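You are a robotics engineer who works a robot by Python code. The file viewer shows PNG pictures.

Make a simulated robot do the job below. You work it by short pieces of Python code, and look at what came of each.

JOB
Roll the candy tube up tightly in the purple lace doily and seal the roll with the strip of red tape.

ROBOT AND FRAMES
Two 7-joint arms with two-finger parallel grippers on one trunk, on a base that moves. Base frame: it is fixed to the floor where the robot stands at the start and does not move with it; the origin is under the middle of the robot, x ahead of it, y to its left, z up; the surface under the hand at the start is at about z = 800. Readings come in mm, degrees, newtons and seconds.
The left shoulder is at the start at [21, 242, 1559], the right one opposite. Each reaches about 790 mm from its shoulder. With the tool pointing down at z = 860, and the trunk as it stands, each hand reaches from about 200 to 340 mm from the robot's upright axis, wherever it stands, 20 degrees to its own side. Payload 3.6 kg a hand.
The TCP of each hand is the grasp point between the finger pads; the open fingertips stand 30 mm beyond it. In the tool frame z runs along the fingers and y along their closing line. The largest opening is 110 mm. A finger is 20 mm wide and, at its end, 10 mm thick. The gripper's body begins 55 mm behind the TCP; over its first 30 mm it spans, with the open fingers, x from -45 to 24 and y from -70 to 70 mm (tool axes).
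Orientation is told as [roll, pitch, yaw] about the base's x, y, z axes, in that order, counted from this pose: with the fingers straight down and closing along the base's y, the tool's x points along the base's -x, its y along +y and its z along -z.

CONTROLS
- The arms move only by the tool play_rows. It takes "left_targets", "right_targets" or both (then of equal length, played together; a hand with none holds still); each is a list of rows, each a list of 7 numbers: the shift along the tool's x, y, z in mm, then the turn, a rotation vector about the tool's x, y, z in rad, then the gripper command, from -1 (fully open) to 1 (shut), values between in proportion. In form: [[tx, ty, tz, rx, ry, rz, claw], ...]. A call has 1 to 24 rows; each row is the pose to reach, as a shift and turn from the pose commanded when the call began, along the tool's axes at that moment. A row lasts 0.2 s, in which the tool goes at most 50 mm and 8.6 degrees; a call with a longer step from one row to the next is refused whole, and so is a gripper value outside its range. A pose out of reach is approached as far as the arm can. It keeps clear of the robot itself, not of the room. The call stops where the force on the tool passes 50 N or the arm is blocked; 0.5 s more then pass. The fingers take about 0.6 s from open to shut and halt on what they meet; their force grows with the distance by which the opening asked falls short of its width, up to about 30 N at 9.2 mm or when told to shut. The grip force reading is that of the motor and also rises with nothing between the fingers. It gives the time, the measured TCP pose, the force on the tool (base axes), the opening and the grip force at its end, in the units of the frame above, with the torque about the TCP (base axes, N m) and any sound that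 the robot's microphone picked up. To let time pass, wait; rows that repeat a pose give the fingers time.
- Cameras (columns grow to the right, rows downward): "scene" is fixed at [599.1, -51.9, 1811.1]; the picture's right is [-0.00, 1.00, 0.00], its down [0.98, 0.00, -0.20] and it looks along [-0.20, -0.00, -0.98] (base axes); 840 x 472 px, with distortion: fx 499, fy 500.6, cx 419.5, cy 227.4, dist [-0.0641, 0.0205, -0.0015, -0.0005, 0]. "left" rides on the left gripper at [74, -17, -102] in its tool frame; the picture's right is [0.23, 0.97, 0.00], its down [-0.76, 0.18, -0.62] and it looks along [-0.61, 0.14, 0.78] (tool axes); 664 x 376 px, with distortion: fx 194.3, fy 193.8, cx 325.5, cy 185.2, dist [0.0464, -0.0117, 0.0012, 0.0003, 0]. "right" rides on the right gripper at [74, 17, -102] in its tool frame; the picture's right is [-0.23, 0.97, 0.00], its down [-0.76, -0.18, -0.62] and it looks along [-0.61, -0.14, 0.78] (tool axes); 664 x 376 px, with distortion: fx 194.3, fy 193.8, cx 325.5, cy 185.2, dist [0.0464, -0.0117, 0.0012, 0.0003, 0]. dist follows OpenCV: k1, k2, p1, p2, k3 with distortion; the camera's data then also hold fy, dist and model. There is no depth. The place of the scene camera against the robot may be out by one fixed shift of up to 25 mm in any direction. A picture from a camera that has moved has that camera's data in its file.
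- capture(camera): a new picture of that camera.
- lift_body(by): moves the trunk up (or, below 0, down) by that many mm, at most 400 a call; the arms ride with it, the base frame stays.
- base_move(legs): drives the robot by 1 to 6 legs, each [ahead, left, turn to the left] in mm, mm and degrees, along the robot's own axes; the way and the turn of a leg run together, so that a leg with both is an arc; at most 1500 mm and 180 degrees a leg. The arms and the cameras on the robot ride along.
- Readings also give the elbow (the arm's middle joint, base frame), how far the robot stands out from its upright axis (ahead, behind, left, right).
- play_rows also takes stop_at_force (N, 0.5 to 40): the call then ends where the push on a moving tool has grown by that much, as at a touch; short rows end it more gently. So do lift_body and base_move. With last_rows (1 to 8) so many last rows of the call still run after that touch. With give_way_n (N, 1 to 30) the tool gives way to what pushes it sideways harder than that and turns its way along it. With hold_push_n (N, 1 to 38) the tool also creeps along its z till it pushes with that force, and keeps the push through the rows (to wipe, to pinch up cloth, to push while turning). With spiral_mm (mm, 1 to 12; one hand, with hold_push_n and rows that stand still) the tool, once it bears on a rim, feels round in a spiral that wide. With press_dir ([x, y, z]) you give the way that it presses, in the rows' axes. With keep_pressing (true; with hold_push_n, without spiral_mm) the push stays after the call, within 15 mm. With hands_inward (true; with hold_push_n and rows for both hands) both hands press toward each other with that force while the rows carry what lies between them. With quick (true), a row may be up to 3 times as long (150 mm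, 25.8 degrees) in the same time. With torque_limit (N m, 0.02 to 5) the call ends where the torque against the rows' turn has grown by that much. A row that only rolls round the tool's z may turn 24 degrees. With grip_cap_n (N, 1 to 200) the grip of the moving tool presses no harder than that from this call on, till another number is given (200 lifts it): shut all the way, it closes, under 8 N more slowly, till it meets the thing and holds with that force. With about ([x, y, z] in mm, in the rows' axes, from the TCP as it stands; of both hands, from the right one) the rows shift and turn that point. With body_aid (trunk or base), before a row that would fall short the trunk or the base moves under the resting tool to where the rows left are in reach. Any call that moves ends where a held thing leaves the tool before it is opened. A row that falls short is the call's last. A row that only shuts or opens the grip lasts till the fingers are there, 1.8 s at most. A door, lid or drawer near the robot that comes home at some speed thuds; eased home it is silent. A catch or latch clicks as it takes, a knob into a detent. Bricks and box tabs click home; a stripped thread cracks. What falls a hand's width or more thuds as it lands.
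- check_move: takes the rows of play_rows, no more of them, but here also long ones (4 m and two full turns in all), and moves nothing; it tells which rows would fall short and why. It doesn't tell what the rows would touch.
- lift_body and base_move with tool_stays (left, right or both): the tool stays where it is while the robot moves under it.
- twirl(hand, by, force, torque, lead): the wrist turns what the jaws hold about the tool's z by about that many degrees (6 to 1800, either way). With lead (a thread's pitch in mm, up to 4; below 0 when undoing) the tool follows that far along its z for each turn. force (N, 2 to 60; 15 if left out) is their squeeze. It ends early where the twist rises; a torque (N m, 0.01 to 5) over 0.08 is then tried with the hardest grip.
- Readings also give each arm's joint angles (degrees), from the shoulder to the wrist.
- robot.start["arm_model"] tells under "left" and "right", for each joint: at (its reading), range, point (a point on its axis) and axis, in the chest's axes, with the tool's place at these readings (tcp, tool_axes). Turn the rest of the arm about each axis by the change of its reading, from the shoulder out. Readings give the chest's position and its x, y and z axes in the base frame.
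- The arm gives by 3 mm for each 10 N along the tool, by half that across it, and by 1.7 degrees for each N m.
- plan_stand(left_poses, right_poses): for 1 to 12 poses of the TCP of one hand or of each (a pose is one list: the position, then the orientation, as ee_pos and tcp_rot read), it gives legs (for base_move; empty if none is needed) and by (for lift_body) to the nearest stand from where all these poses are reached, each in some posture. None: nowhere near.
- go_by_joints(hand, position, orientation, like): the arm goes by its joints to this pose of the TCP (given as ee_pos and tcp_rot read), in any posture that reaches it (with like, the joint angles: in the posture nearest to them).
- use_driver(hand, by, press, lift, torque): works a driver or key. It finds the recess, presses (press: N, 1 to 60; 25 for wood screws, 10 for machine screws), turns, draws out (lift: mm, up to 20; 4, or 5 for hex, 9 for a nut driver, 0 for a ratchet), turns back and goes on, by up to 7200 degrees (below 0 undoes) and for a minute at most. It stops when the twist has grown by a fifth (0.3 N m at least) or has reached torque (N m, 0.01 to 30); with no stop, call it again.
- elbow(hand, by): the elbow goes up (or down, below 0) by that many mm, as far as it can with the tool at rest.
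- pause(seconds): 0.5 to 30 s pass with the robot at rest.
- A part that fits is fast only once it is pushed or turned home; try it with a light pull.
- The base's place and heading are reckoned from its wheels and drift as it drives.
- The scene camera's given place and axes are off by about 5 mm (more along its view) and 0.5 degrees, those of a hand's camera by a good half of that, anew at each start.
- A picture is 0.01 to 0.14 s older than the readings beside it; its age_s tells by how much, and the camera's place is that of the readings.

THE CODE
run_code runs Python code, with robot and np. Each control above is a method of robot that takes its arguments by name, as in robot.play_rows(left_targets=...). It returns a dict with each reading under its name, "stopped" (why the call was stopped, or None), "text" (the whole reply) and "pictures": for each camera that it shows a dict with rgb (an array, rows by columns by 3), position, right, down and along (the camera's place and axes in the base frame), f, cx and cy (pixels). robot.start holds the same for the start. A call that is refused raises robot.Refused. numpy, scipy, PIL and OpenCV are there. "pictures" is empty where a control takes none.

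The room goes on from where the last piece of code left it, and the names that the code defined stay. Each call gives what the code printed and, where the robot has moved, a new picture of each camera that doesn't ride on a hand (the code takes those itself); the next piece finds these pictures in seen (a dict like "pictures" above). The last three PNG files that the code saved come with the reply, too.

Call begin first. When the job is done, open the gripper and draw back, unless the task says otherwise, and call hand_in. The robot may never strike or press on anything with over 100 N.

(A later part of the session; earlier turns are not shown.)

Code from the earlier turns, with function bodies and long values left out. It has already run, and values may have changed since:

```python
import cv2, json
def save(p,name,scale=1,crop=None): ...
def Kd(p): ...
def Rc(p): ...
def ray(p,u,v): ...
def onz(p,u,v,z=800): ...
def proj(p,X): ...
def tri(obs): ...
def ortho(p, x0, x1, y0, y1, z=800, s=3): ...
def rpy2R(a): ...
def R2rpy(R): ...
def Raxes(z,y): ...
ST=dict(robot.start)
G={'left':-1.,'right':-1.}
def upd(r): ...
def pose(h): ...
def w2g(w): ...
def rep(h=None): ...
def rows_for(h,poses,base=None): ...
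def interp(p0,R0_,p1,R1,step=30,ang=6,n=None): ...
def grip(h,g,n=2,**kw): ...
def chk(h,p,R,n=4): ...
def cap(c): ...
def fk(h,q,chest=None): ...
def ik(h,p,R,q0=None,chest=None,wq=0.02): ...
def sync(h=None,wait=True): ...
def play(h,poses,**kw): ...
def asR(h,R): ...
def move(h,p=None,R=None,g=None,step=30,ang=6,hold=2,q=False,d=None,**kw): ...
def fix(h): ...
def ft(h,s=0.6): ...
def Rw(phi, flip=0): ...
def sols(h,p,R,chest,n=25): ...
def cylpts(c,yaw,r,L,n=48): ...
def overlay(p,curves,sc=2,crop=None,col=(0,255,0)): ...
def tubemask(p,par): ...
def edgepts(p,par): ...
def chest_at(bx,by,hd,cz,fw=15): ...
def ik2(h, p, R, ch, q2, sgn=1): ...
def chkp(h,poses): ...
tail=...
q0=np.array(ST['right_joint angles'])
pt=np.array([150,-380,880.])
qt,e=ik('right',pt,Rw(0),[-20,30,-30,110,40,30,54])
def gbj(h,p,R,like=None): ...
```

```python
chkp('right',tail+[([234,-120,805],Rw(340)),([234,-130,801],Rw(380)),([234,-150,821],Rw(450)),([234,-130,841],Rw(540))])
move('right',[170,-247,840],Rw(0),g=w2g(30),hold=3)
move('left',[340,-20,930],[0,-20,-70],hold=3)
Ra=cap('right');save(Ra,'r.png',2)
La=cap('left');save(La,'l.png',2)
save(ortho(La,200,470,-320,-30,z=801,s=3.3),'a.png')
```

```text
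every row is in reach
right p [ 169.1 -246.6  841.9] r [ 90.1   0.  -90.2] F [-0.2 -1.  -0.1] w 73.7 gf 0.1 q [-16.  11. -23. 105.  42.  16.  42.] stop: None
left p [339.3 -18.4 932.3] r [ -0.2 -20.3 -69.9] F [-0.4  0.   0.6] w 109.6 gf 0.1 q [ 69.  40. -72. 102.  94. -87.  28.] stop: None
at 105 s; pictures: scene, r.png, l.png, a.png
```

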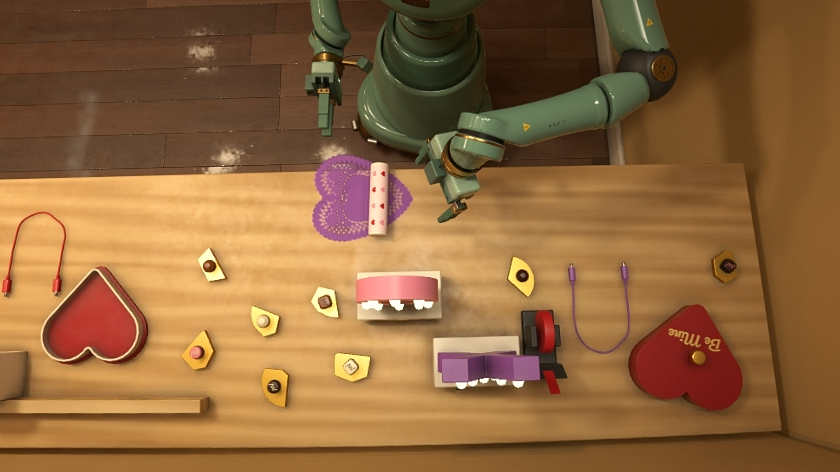

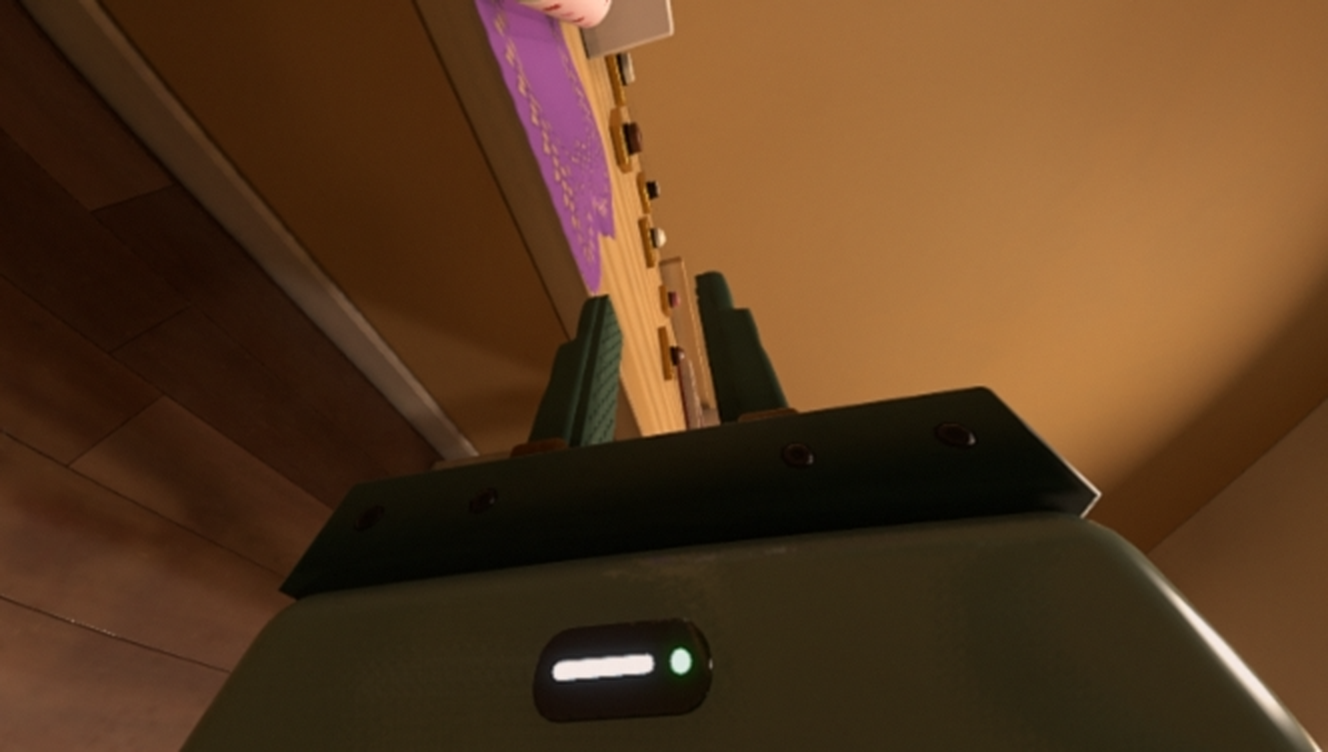

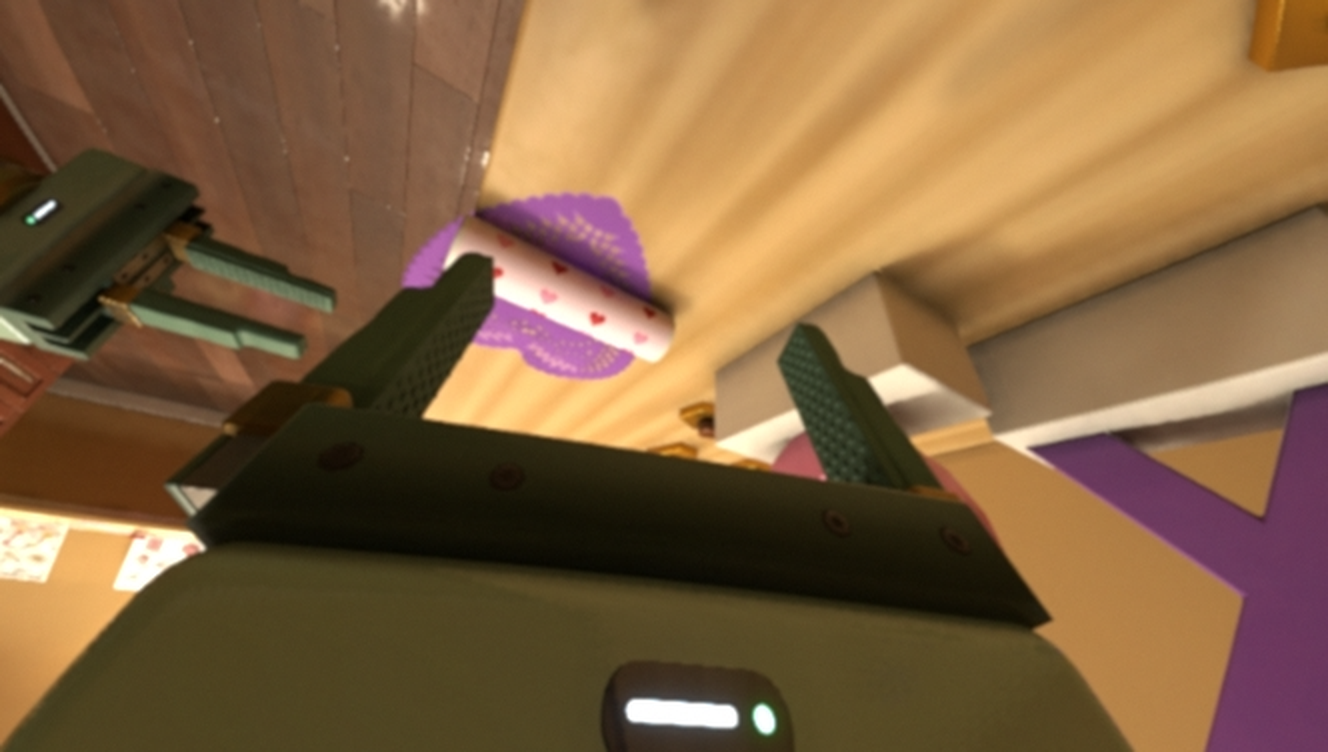

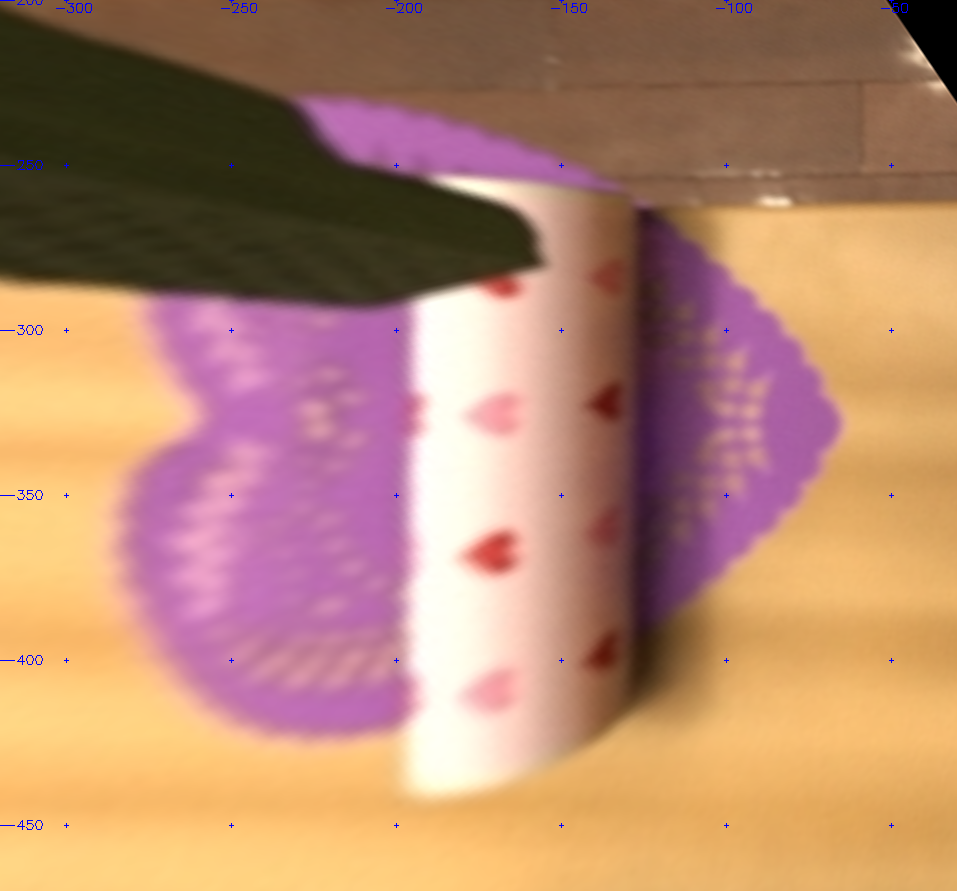

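```python
move('right',[200,-310,788],Rw(0),g=1,hold=3)
fix('right')
move('right',[230,-310,788],step=10)
move('right',[250,-310,788],step=1.5,stop_at_force=3,hold=0)
ft('right')
move('right',[195,-310,788],step=10)
move('right',[195,-247,801],Rw(0),g=w2g(24),hold=4)
fix('right')
move('left',[310,-150,930],[0,-10,-90],hold=3)
Ra=cap('right');save(Ra,'r.png',2)
La=cap('left');save(La,'l.png',2)
save(ortho(cap('scene'),150,450,-340,-30,z=801,s=3.3),'a.png')
```

```text
right p [ 195.5 -307.4  786.5] r [ 89.9   0.1 -90.2] F [ 0.6 -0.3  0.2] w 0.2 gf 11.8 q [ -4.  22. -29.  88.  40.  29.  52.] stop: None
right p [ 202.  -311.   788.9] r [ 89.8   0.1 -90.3] F [-0.2 -0.4  0.5] w 0.2 gf 12.1 q [ -3.  22. -29.  87.  40.  29.  53.] stop: None
right p [ 233.2 -311.3  788.5] r [ 89.8  -0.3 -90.2] F [ 0.   0.  -0.2] w 0.2 gf 10.9 q [  2.  20. -30.  83.  40.  27.  53.] stop: None
right p [ 240.1 -311.8  789.2] r [ 89.8  -0.3 -90.2] F [-2.1 -0.7 -1.5] w 0.2 gf 11.4 q [  4.  19. -30.  82.  41.  27.  53.] stop: stopped in row 7 (right hand): the force on the tool changed by as much as was asked; the commanded pose now lies on the row's line, as far along as the tool got
right p [ 240.1 -311.8  789.3] r [ 89.8  -0.3 -90.2] F [-0.3  0.1 -1.3] T [0.0, 0.01, -0.01] w 0.2
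right p [ 195.6 -311.4  789.8] r [ 89.8  -0.3 -90.2] F [0.1 0.2 0.4] w 0.2 gf 11.9 q [ -4.  22. -29.  89.  40.  29.  52.] stop: None
right p [ 195.1 -246.6  802.2] r [ 90.3   0.1 -89.8] F [-0.2  0.6 -0.3] w 24.4 gf 0.0 q [ -7.  13. -29.  92.  39.  26.  45.] stop: None
right p [ 194.6 -248.2  801.8] r [ 89.8   0.1 -90.2] F [-0.8  0.4  0.9] w 24.4 gf 0.0 q [ -8.  13. -28.  92.  40.  25.  44.] stop: None
left p [ 308.3 -151.1  929.8] r [  0.  -10.2 -89.7] F [ 0.4 -0.5  0. ] w 109.6 gf 0.2 q [ 77.  13. -79.  80. 102. -99.  20.] stop: None
at 117 s; pictures: scene, r.png, l.png, a.png
```

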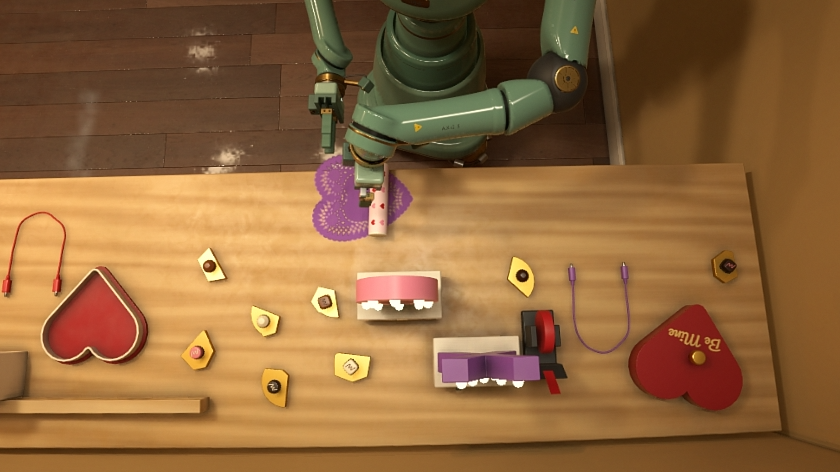

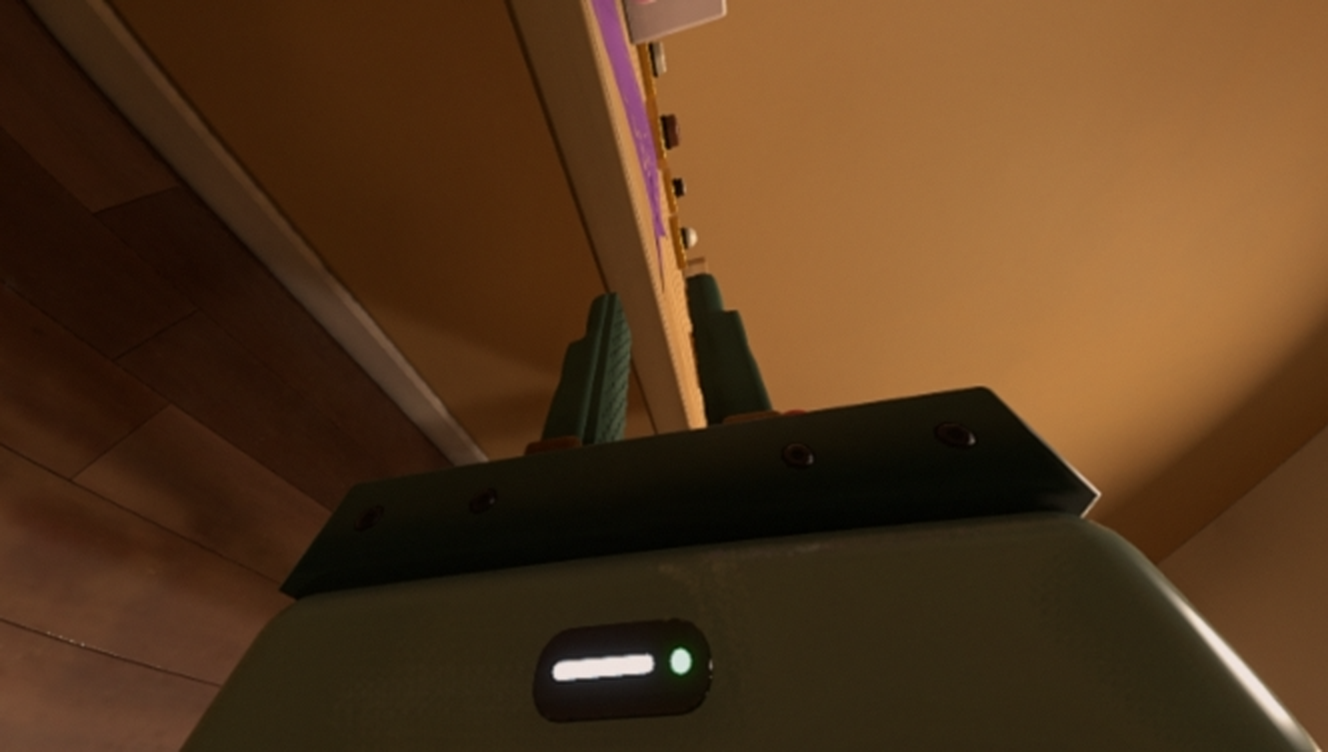

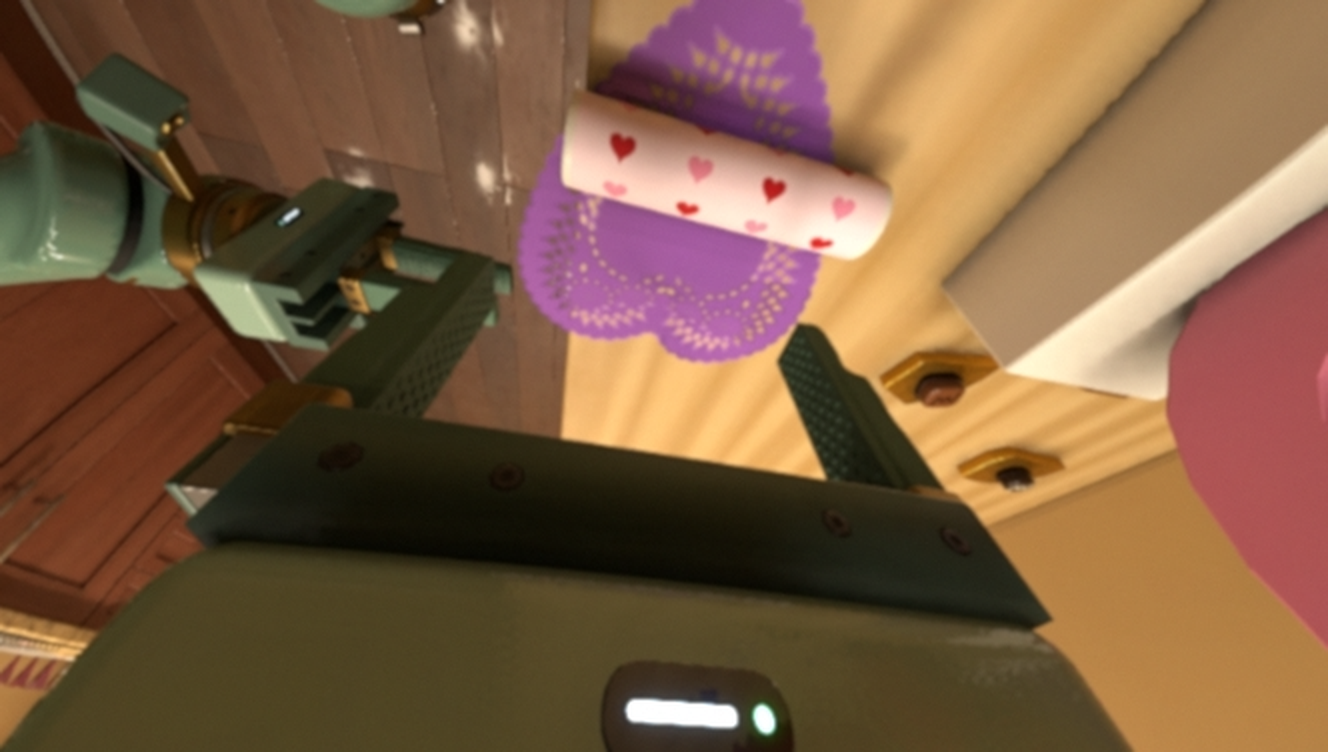

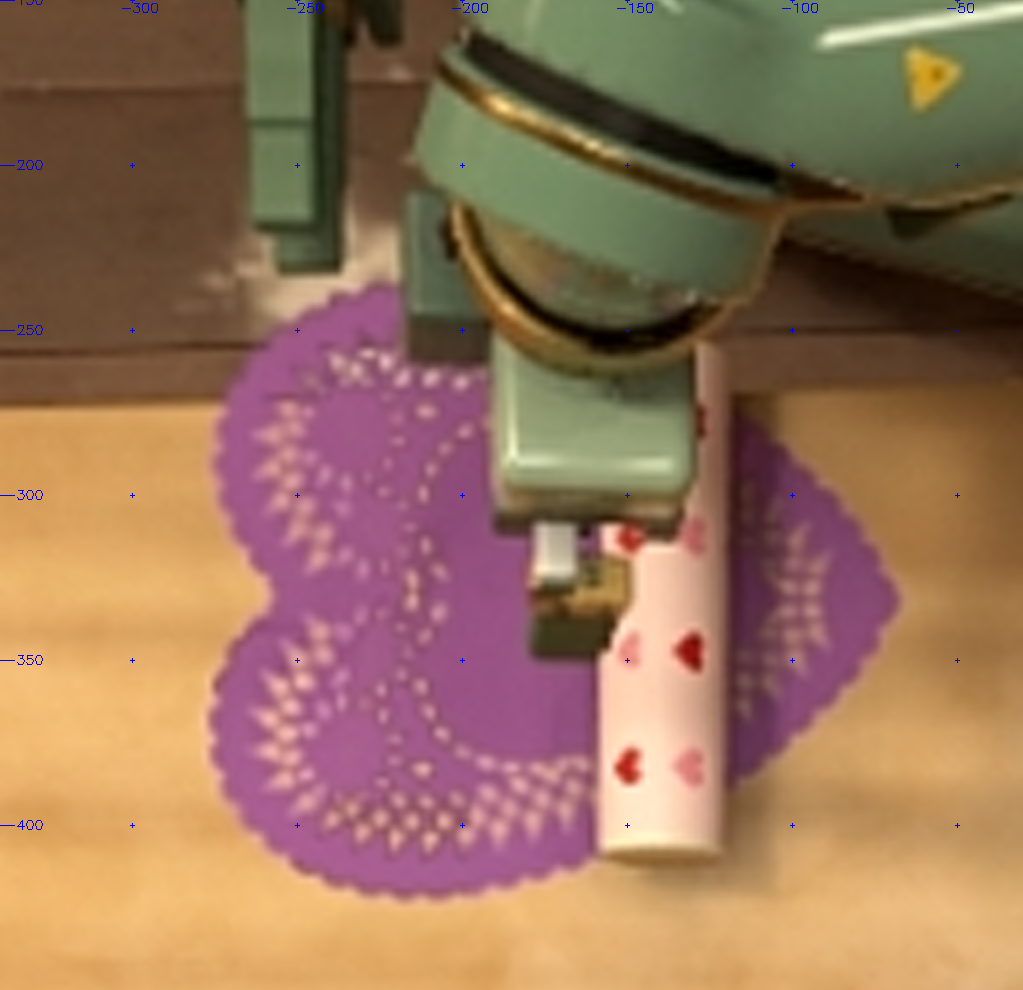

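```python
XW=231.5
move('left',[345,-130,930],[0,-10,-90],g=1,hold=3,q=True)
move('right',[XW,-250,801.5],Rw(0),step=8,hold=3)
fix('right')
grip('right',1,n=5,grip_cap_n=200)
move('right',[XW,-245,825],Rw(25),step=5,ang=5,hold=3)
Ra=cap('right');save(Ra,'r.png',2)
La=cap('left');save(La,'l.png',2)
save(ortho(cap('scene'),150,450,-340,-30,z=801,s=3.3),'a.png')
```

```text
right p [ 231.3 -252.5  799. ] r [ 89.8   0.1 -90.2] F [-0.2 -0.2  0.3] w 24.4 gf 0.0 q [ -1.  11. -28.  87.  41.  23.  45.] stop: None
right p [ 231.2 -249.5  803.1] r [ 90.1  -0.1 -89.8] F [ 0.3 -0.2  0. ] w 24.4 gf 0.0 q [ -1.  11. -28.  87.  40.  23.  45.] stop: None
right p [ 232.1 -250.4  802.1] r [ 90.1  -0.1 -89.8] F [0.1 0.4 0.8] w 1.4 gf 29.8 q [ -1.  11. -28.  87.  40.  23.  45.] stop: None
right p [ 231.7 -244.3  827.4] r [ 89.9 -25.  -89.8] F [0.7 0.  0.2] w 1.4 gf 30.2 q [ -5.   6. -22.  94.  32.  14.  28.] stop: None
at 125 s; pictures: scene, r.png, l.png, a.png
```

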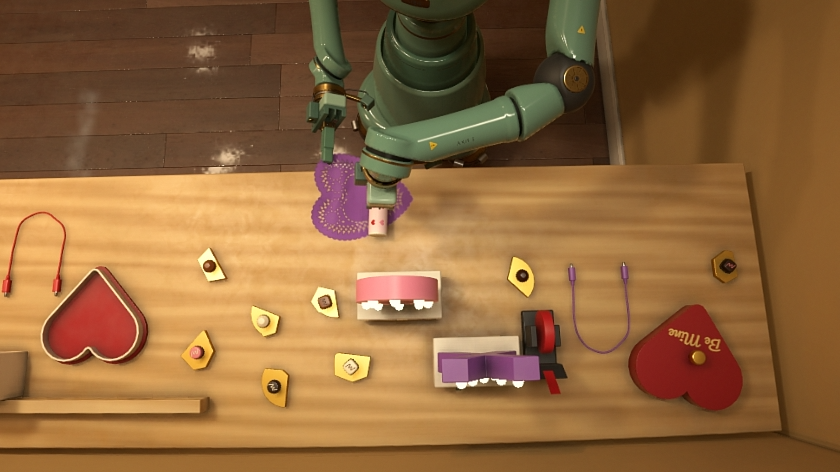

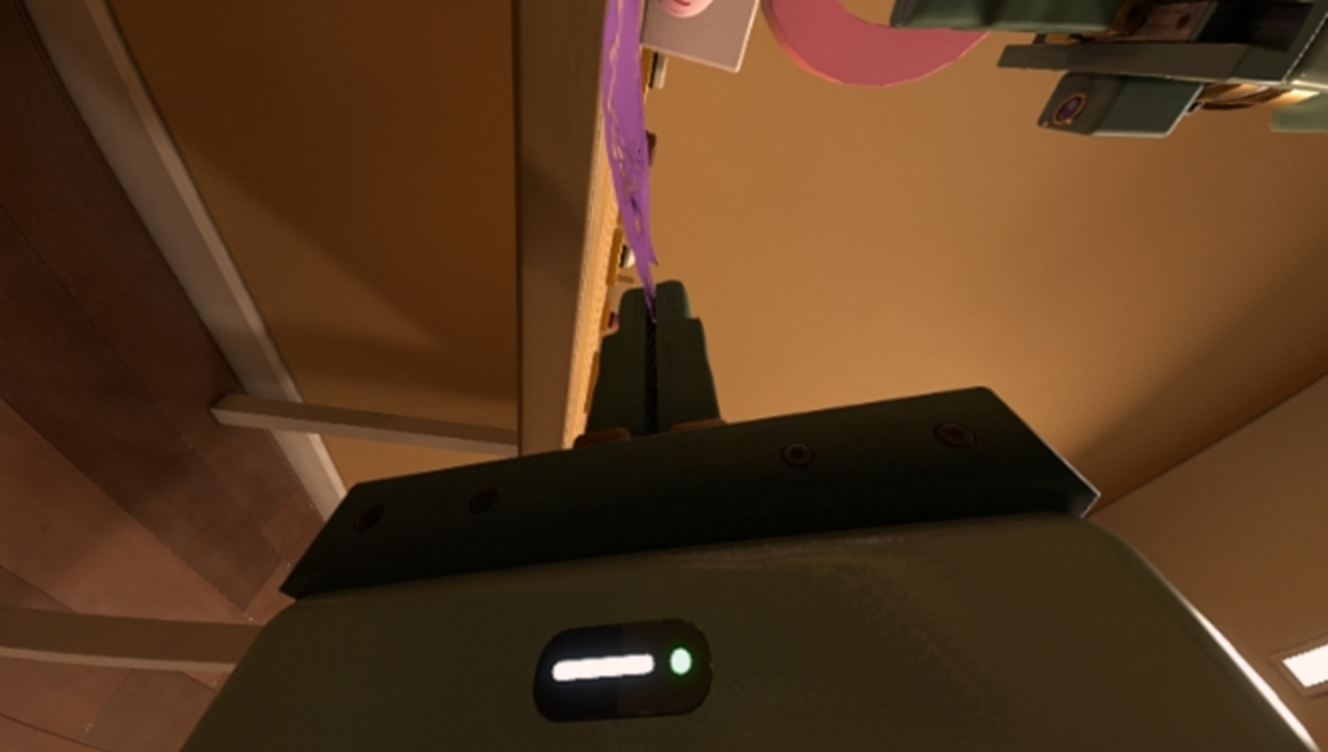

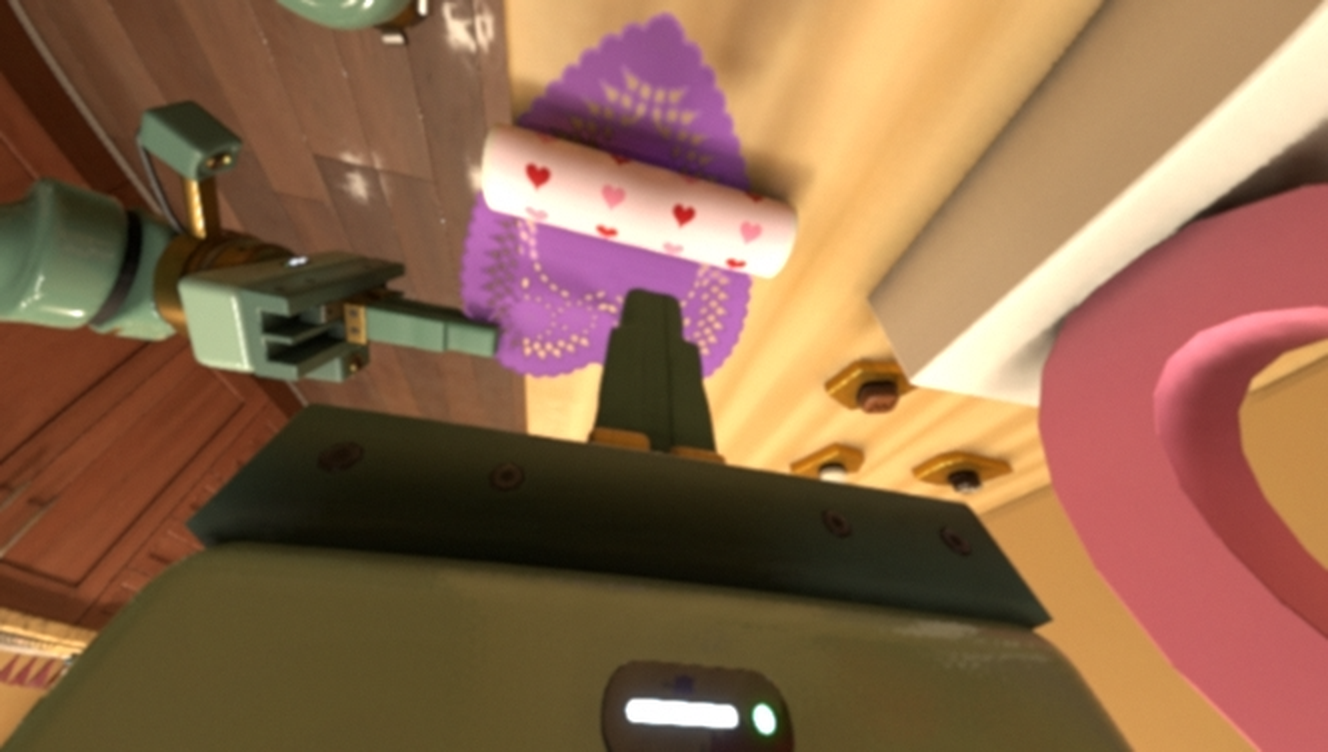

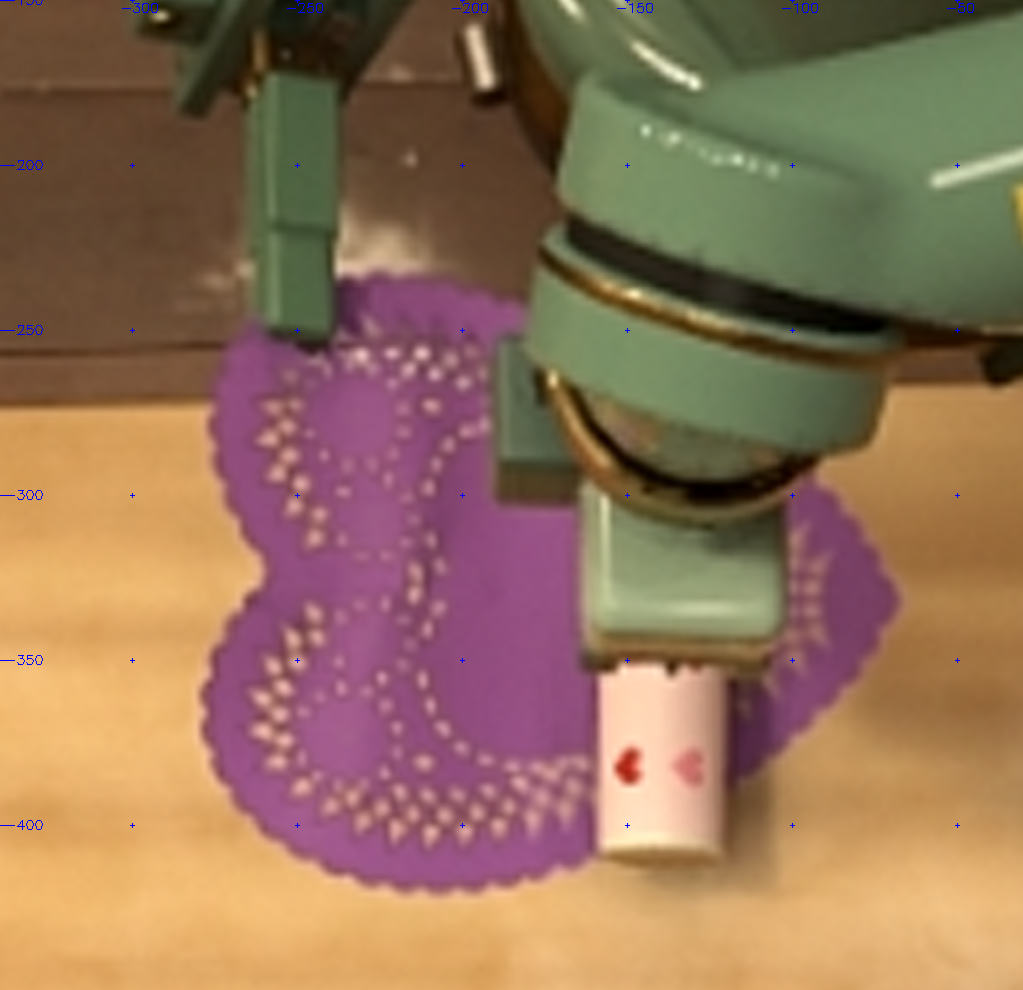

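```python
YT=-134.;Z0=800.8
def elast(phi,L=98,back=8):
    th=np.radians(phi)*(np.linspace(0,1,4001)[1:]+np.linspace(0,1,4001)[:-1])/2
    ds=1/np.sqrt(np.sin(th));ds*=L/ds.sum()
    y=-back-np.cumsum(np.cos(th)*ds);z=np.cumsum(np.sin(th)*ds)
    p=np.radians(phi);return np.array([y[-1]-10*np.cos(p),z[-1]+10*np.sin(p)])
for f in [25,45,60,90,120,150,170]: print(f,elast(f))
def wpath(way,ang=6,step=5):
    out=[]
    for (f0,y0,z0),(f1,y1,z1) in zip(way[:-1],way[1:]):
        n=max(1,int(np.ceil(max(abs(f1-f0)/ang,np.hypot(y1-y0,z1-z0)/step))))
        for i in range(1,n+1):
            t=i/n;out.append((np.array([XW,y0+(y1-y0)*t,z0+(z1-z0)*t]),Rw(f0+(f1-f0)*t),G['right']))
    return out
WP=[(25,-245.,825.)]
def wind(way,ang=6,step=5,**kw):
    ps=wpath([WP[-1]]+way,ang,step);ps+=[ps[-1]]*2
    r=play('right',ps,**kw);WP.extend(way);rep('right');return r
def look(scn=True):
    global Ra,La,Sa
    Ra=cap('right');La=cap('left');Sa=cap('scene')
    save(Ra,'r.png',3,(130,0,530,260));save(La,'l.png',3,(130,0,530,260))
    if scn: save(ortho(Sa,170,450,-320,-10,z=820,s=3),'a.png')
move('left',[345,-60,900],[0,-30,-90],g=w2g(60),q=True)
move('left',[345,-60,845],[0,-30,-90],step=15)
wind([(f,YT+elast(f)[0],Z0+elast(f)[1]) for f in [45,60,75,90,105,120]])
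look()
```

```text
25 [-113.2   18.4]
45 [-107.1   32. ]
60 [-100.4   41.1]
90 [-82.6  55. ]
120 [-60.6  61.9]
150 [-35.7  60.7]
170 [-16.4  54.1]
left p [345.6 -59.9 845.2] r [  0.  -30.1 -89.8] F [ 0.6  0.  -0.3] w 60.3 gf 0.1 q [ 56.  31. -65.  84.  92. -72. -14.] stop: None
right p [ 231.6 -194.2  865.4] r [-89.7 -60.1  89.8] F [-0.2  0.5  0.7] w 1.4 gf 29.7 q [ -9.  -3. -22. 101.  53.   8. -95.] stop: None
at 133 s; pictures: scene, r.png, l.png, a.png
```

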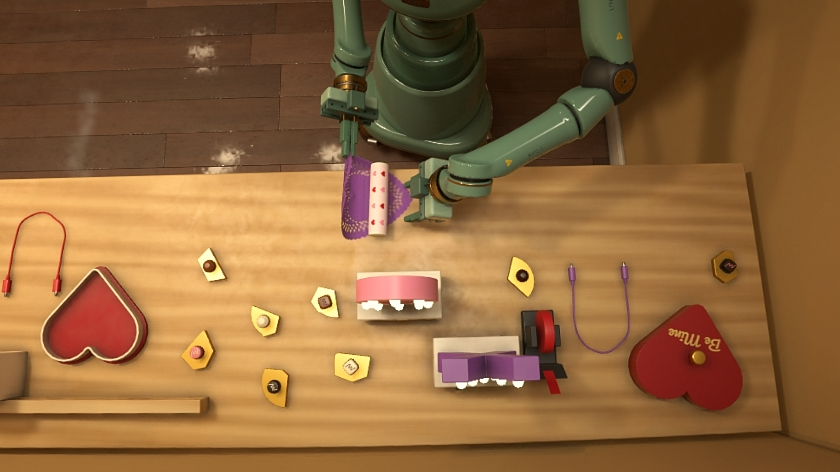

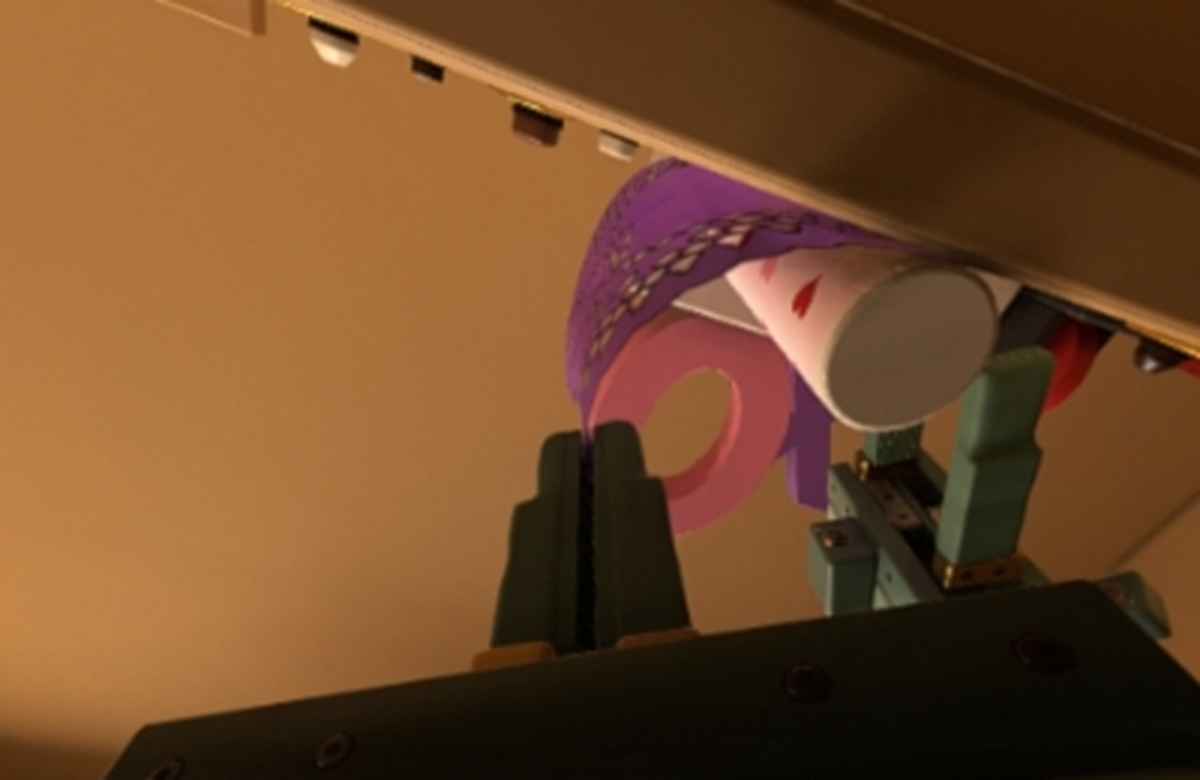

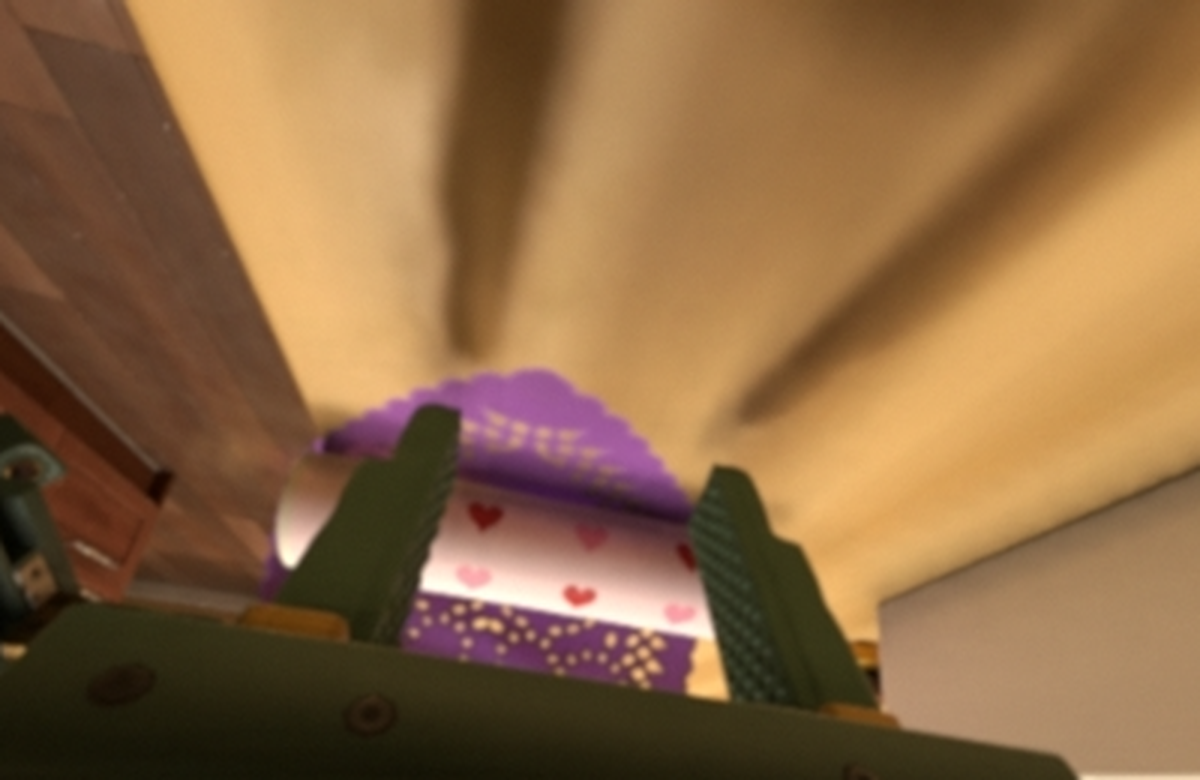

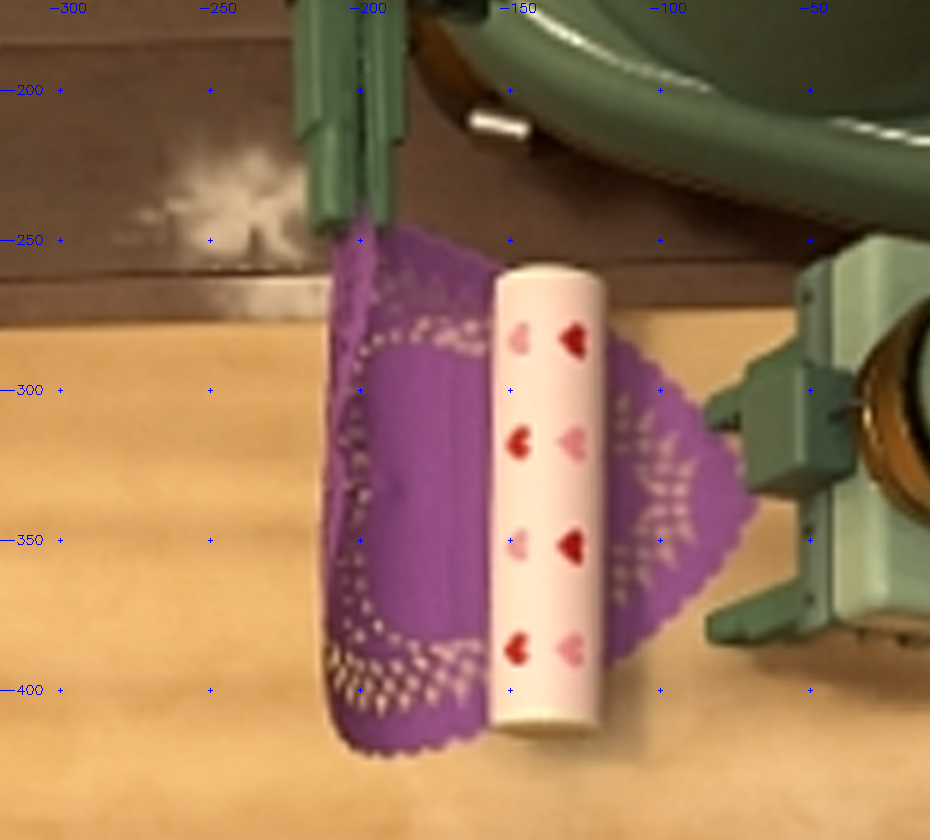

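```python
def vview(p,target,fov=60,W=1000,H=700,up=(0,0,1)):
    o=np.array(p['position'],float);a=np.array(target,float)-o;a/=np.linalg.norm(a)
    r=np.cross(a,up);r/=np.linalg.norm(r);d=np.cross(a,r);f=W/2/np.tan(np.radians(fov/2))
    U,V=np.meshgrid(np.arange(W)-W/2,np.arange(H)-H/2)
    D=U.ravel()[:,None]/f*r+V.ravel()[:,None]/f*d+a
    c=D@Rc(p);K,k_=Kd(p);x=c[:,0]/c[:,2];y=c[:,1]/c[:,2];r2=x*x+y*y;k=1+k_[0]*r2+k_[1]*r2*r2
    u=K[0,0]*(x*k+2*k_[2]*x*y+k_[3]*(r2+2*x*x))+K[0,2];v=K[1,1]*(y*k+k_[2]*(r2+2*y*y)+2*k_[3]*x*y)+K[1,2]
    bad=(c[:,2]<=0)|(r2>5);u[bad]=-10;v[bad]=-10
    im=cv2.remap(p['rgb'],u.reshape(H,W).astype('f4'),v.reshape(H,W).astype('f4'),cv2.INTER_CUBIC)
    return dict(rgb=np.ascontiguousarray(im),position=o,right=r,down=d,along=a,f=f,fy=f,cx=W/2,cy=H/2,dist=np.zeros(5))
def gam(im,g=0.8): return (255*(im/255.)**g).astype('u1')
def look(t=None,scn=True,fr=55,fl=75):
    global Ra,La,Sa,Rv,Lv
    t=[335,YT,825] if t is None else t
    Ra=cap('right');La=cap('left');Sa=cap('scene')
    Rv=vview(Ra,[t[0]-65,t[1],t[2]],fr);Lv=vview(La,t,fl)
    save(gam(Rv['rgb']),'r.png');save(Lv,'l.png')
    if scn: save(ortho(Sa,170,450,t[1]-140,t[1]+140,z=t[2],s=3),'a.png')
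move('left',[345,-45,845],[0,-12,-90],g=-1)
wind([(f,YT+elast(f)[0],Z0+elast(f)[1]) for f in [135,150,165]]+[(180,YT-2,Z0+51)])
look()
```

```text
left p [345.  -44.8 846.8] r [  0.1 -12.2 -89.8] F [-0.6  0.2 -0.1] w 109.4 gf 0.1 q [ 64.  28. -74.  82.  93. -89.   2.] stop: None
right p [ 231.6 -135.4  852.8] r [-89.9  -0.1  89.9] F [ 0.7 -0.2  0.2] w 1.4 gf 29.9 q [  -6.   -2.  -34.   94.   62.   23. -171.] stop: None
at 138 s; pictures: scene, r.png, l.png, a.png
```

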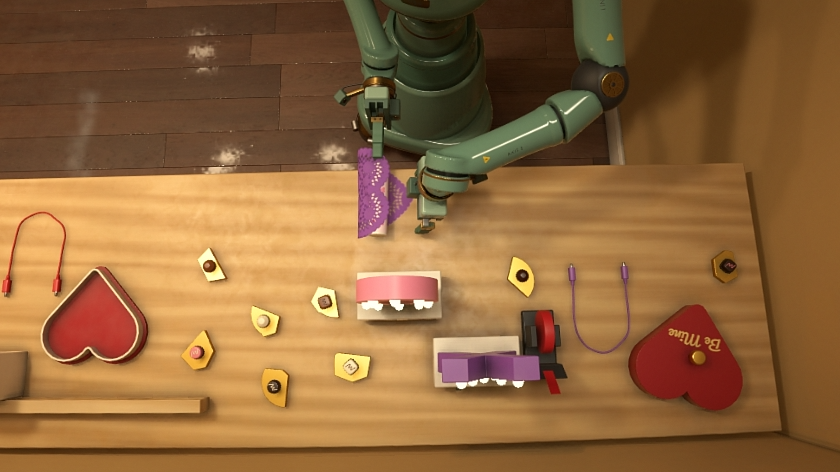

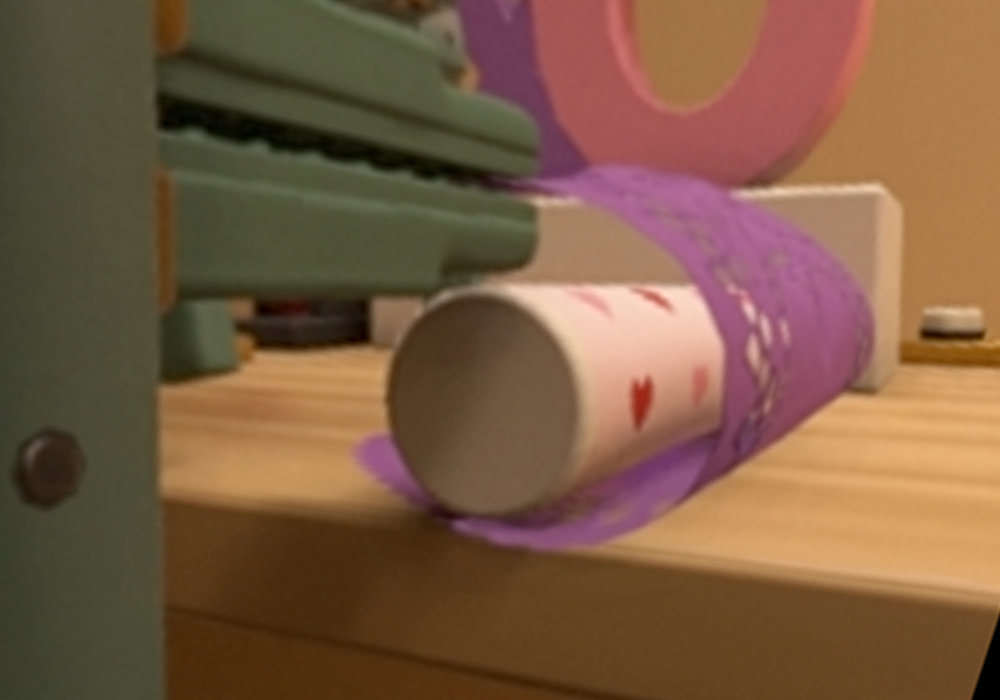

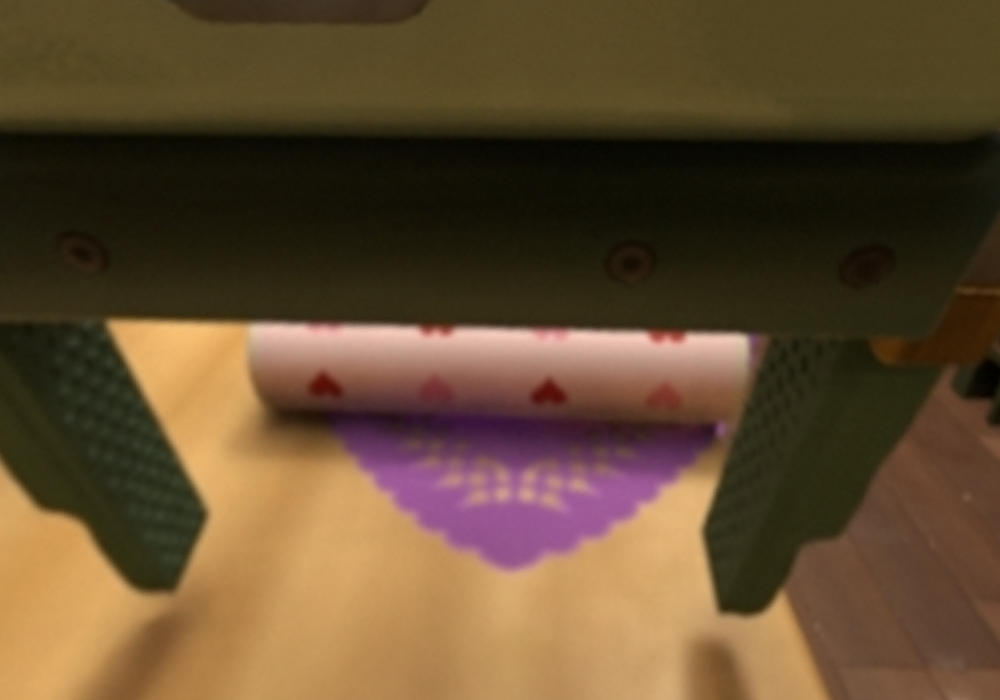

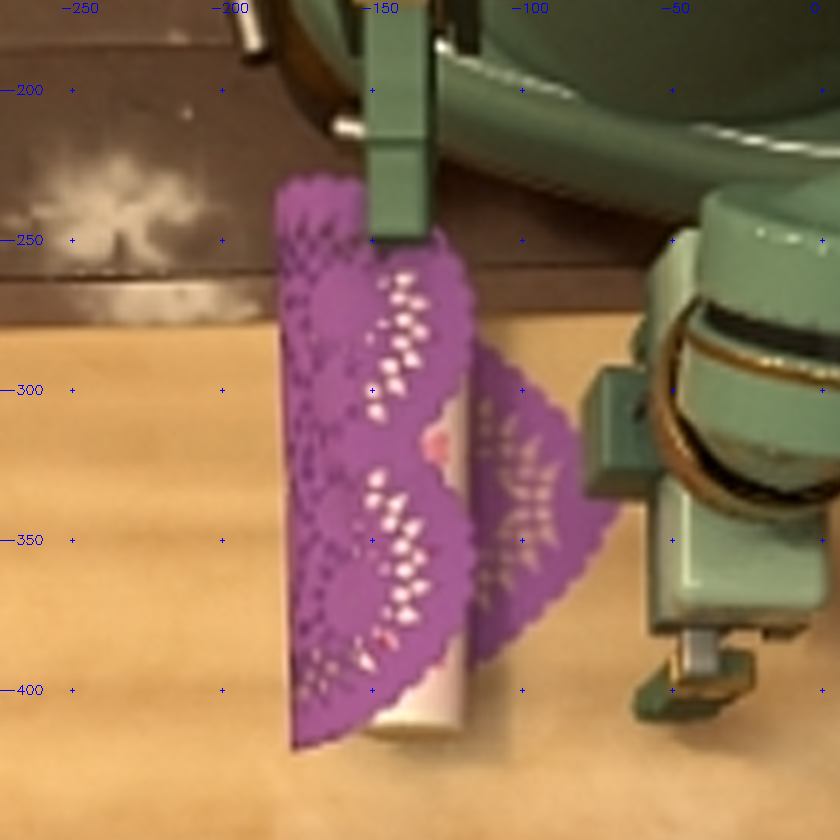

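```python
move('left',[345,-50,890],[0,-30,-90])
look(scn=False)
chkp('right',[([XW,YT+18,Z0+43],Rw(210)),([XW,YT+24,Z0+34],Rw(240)),([XW,YT+24.5,Z0+27.5],Rw(270)),([XW,YT+24,Z0+24],Rw(300)),([XW,YT+10,Z0+3],Rw(340)),([XW,YT,Z0],Rw(370)),([XW,YT-20,Z0+20],Rw(450))])
print(ST['right_elbow'])
```

```text
left p [342.9 -49.  892.6] r [  0.1 -30.  -89.8] F [ 0.6  1.  -0.2] w 109.4 gf 0.0 q [ 60.  35. -65.  91.  96. -77.  -8.] stop: None
right hand would fall short: row 1, 2, 3, 4, 5, 6 (row 1: the arm would meet the robot's body; short by 20.0 mm and 28.0 degrees; another posture of the arm reaches the last pose; with body_aid the robot looks for a place from which the rows are in reach)
[-227.4, -229.9, 906.7]
at 139 s; pictures: scene, r.png, l.png
```

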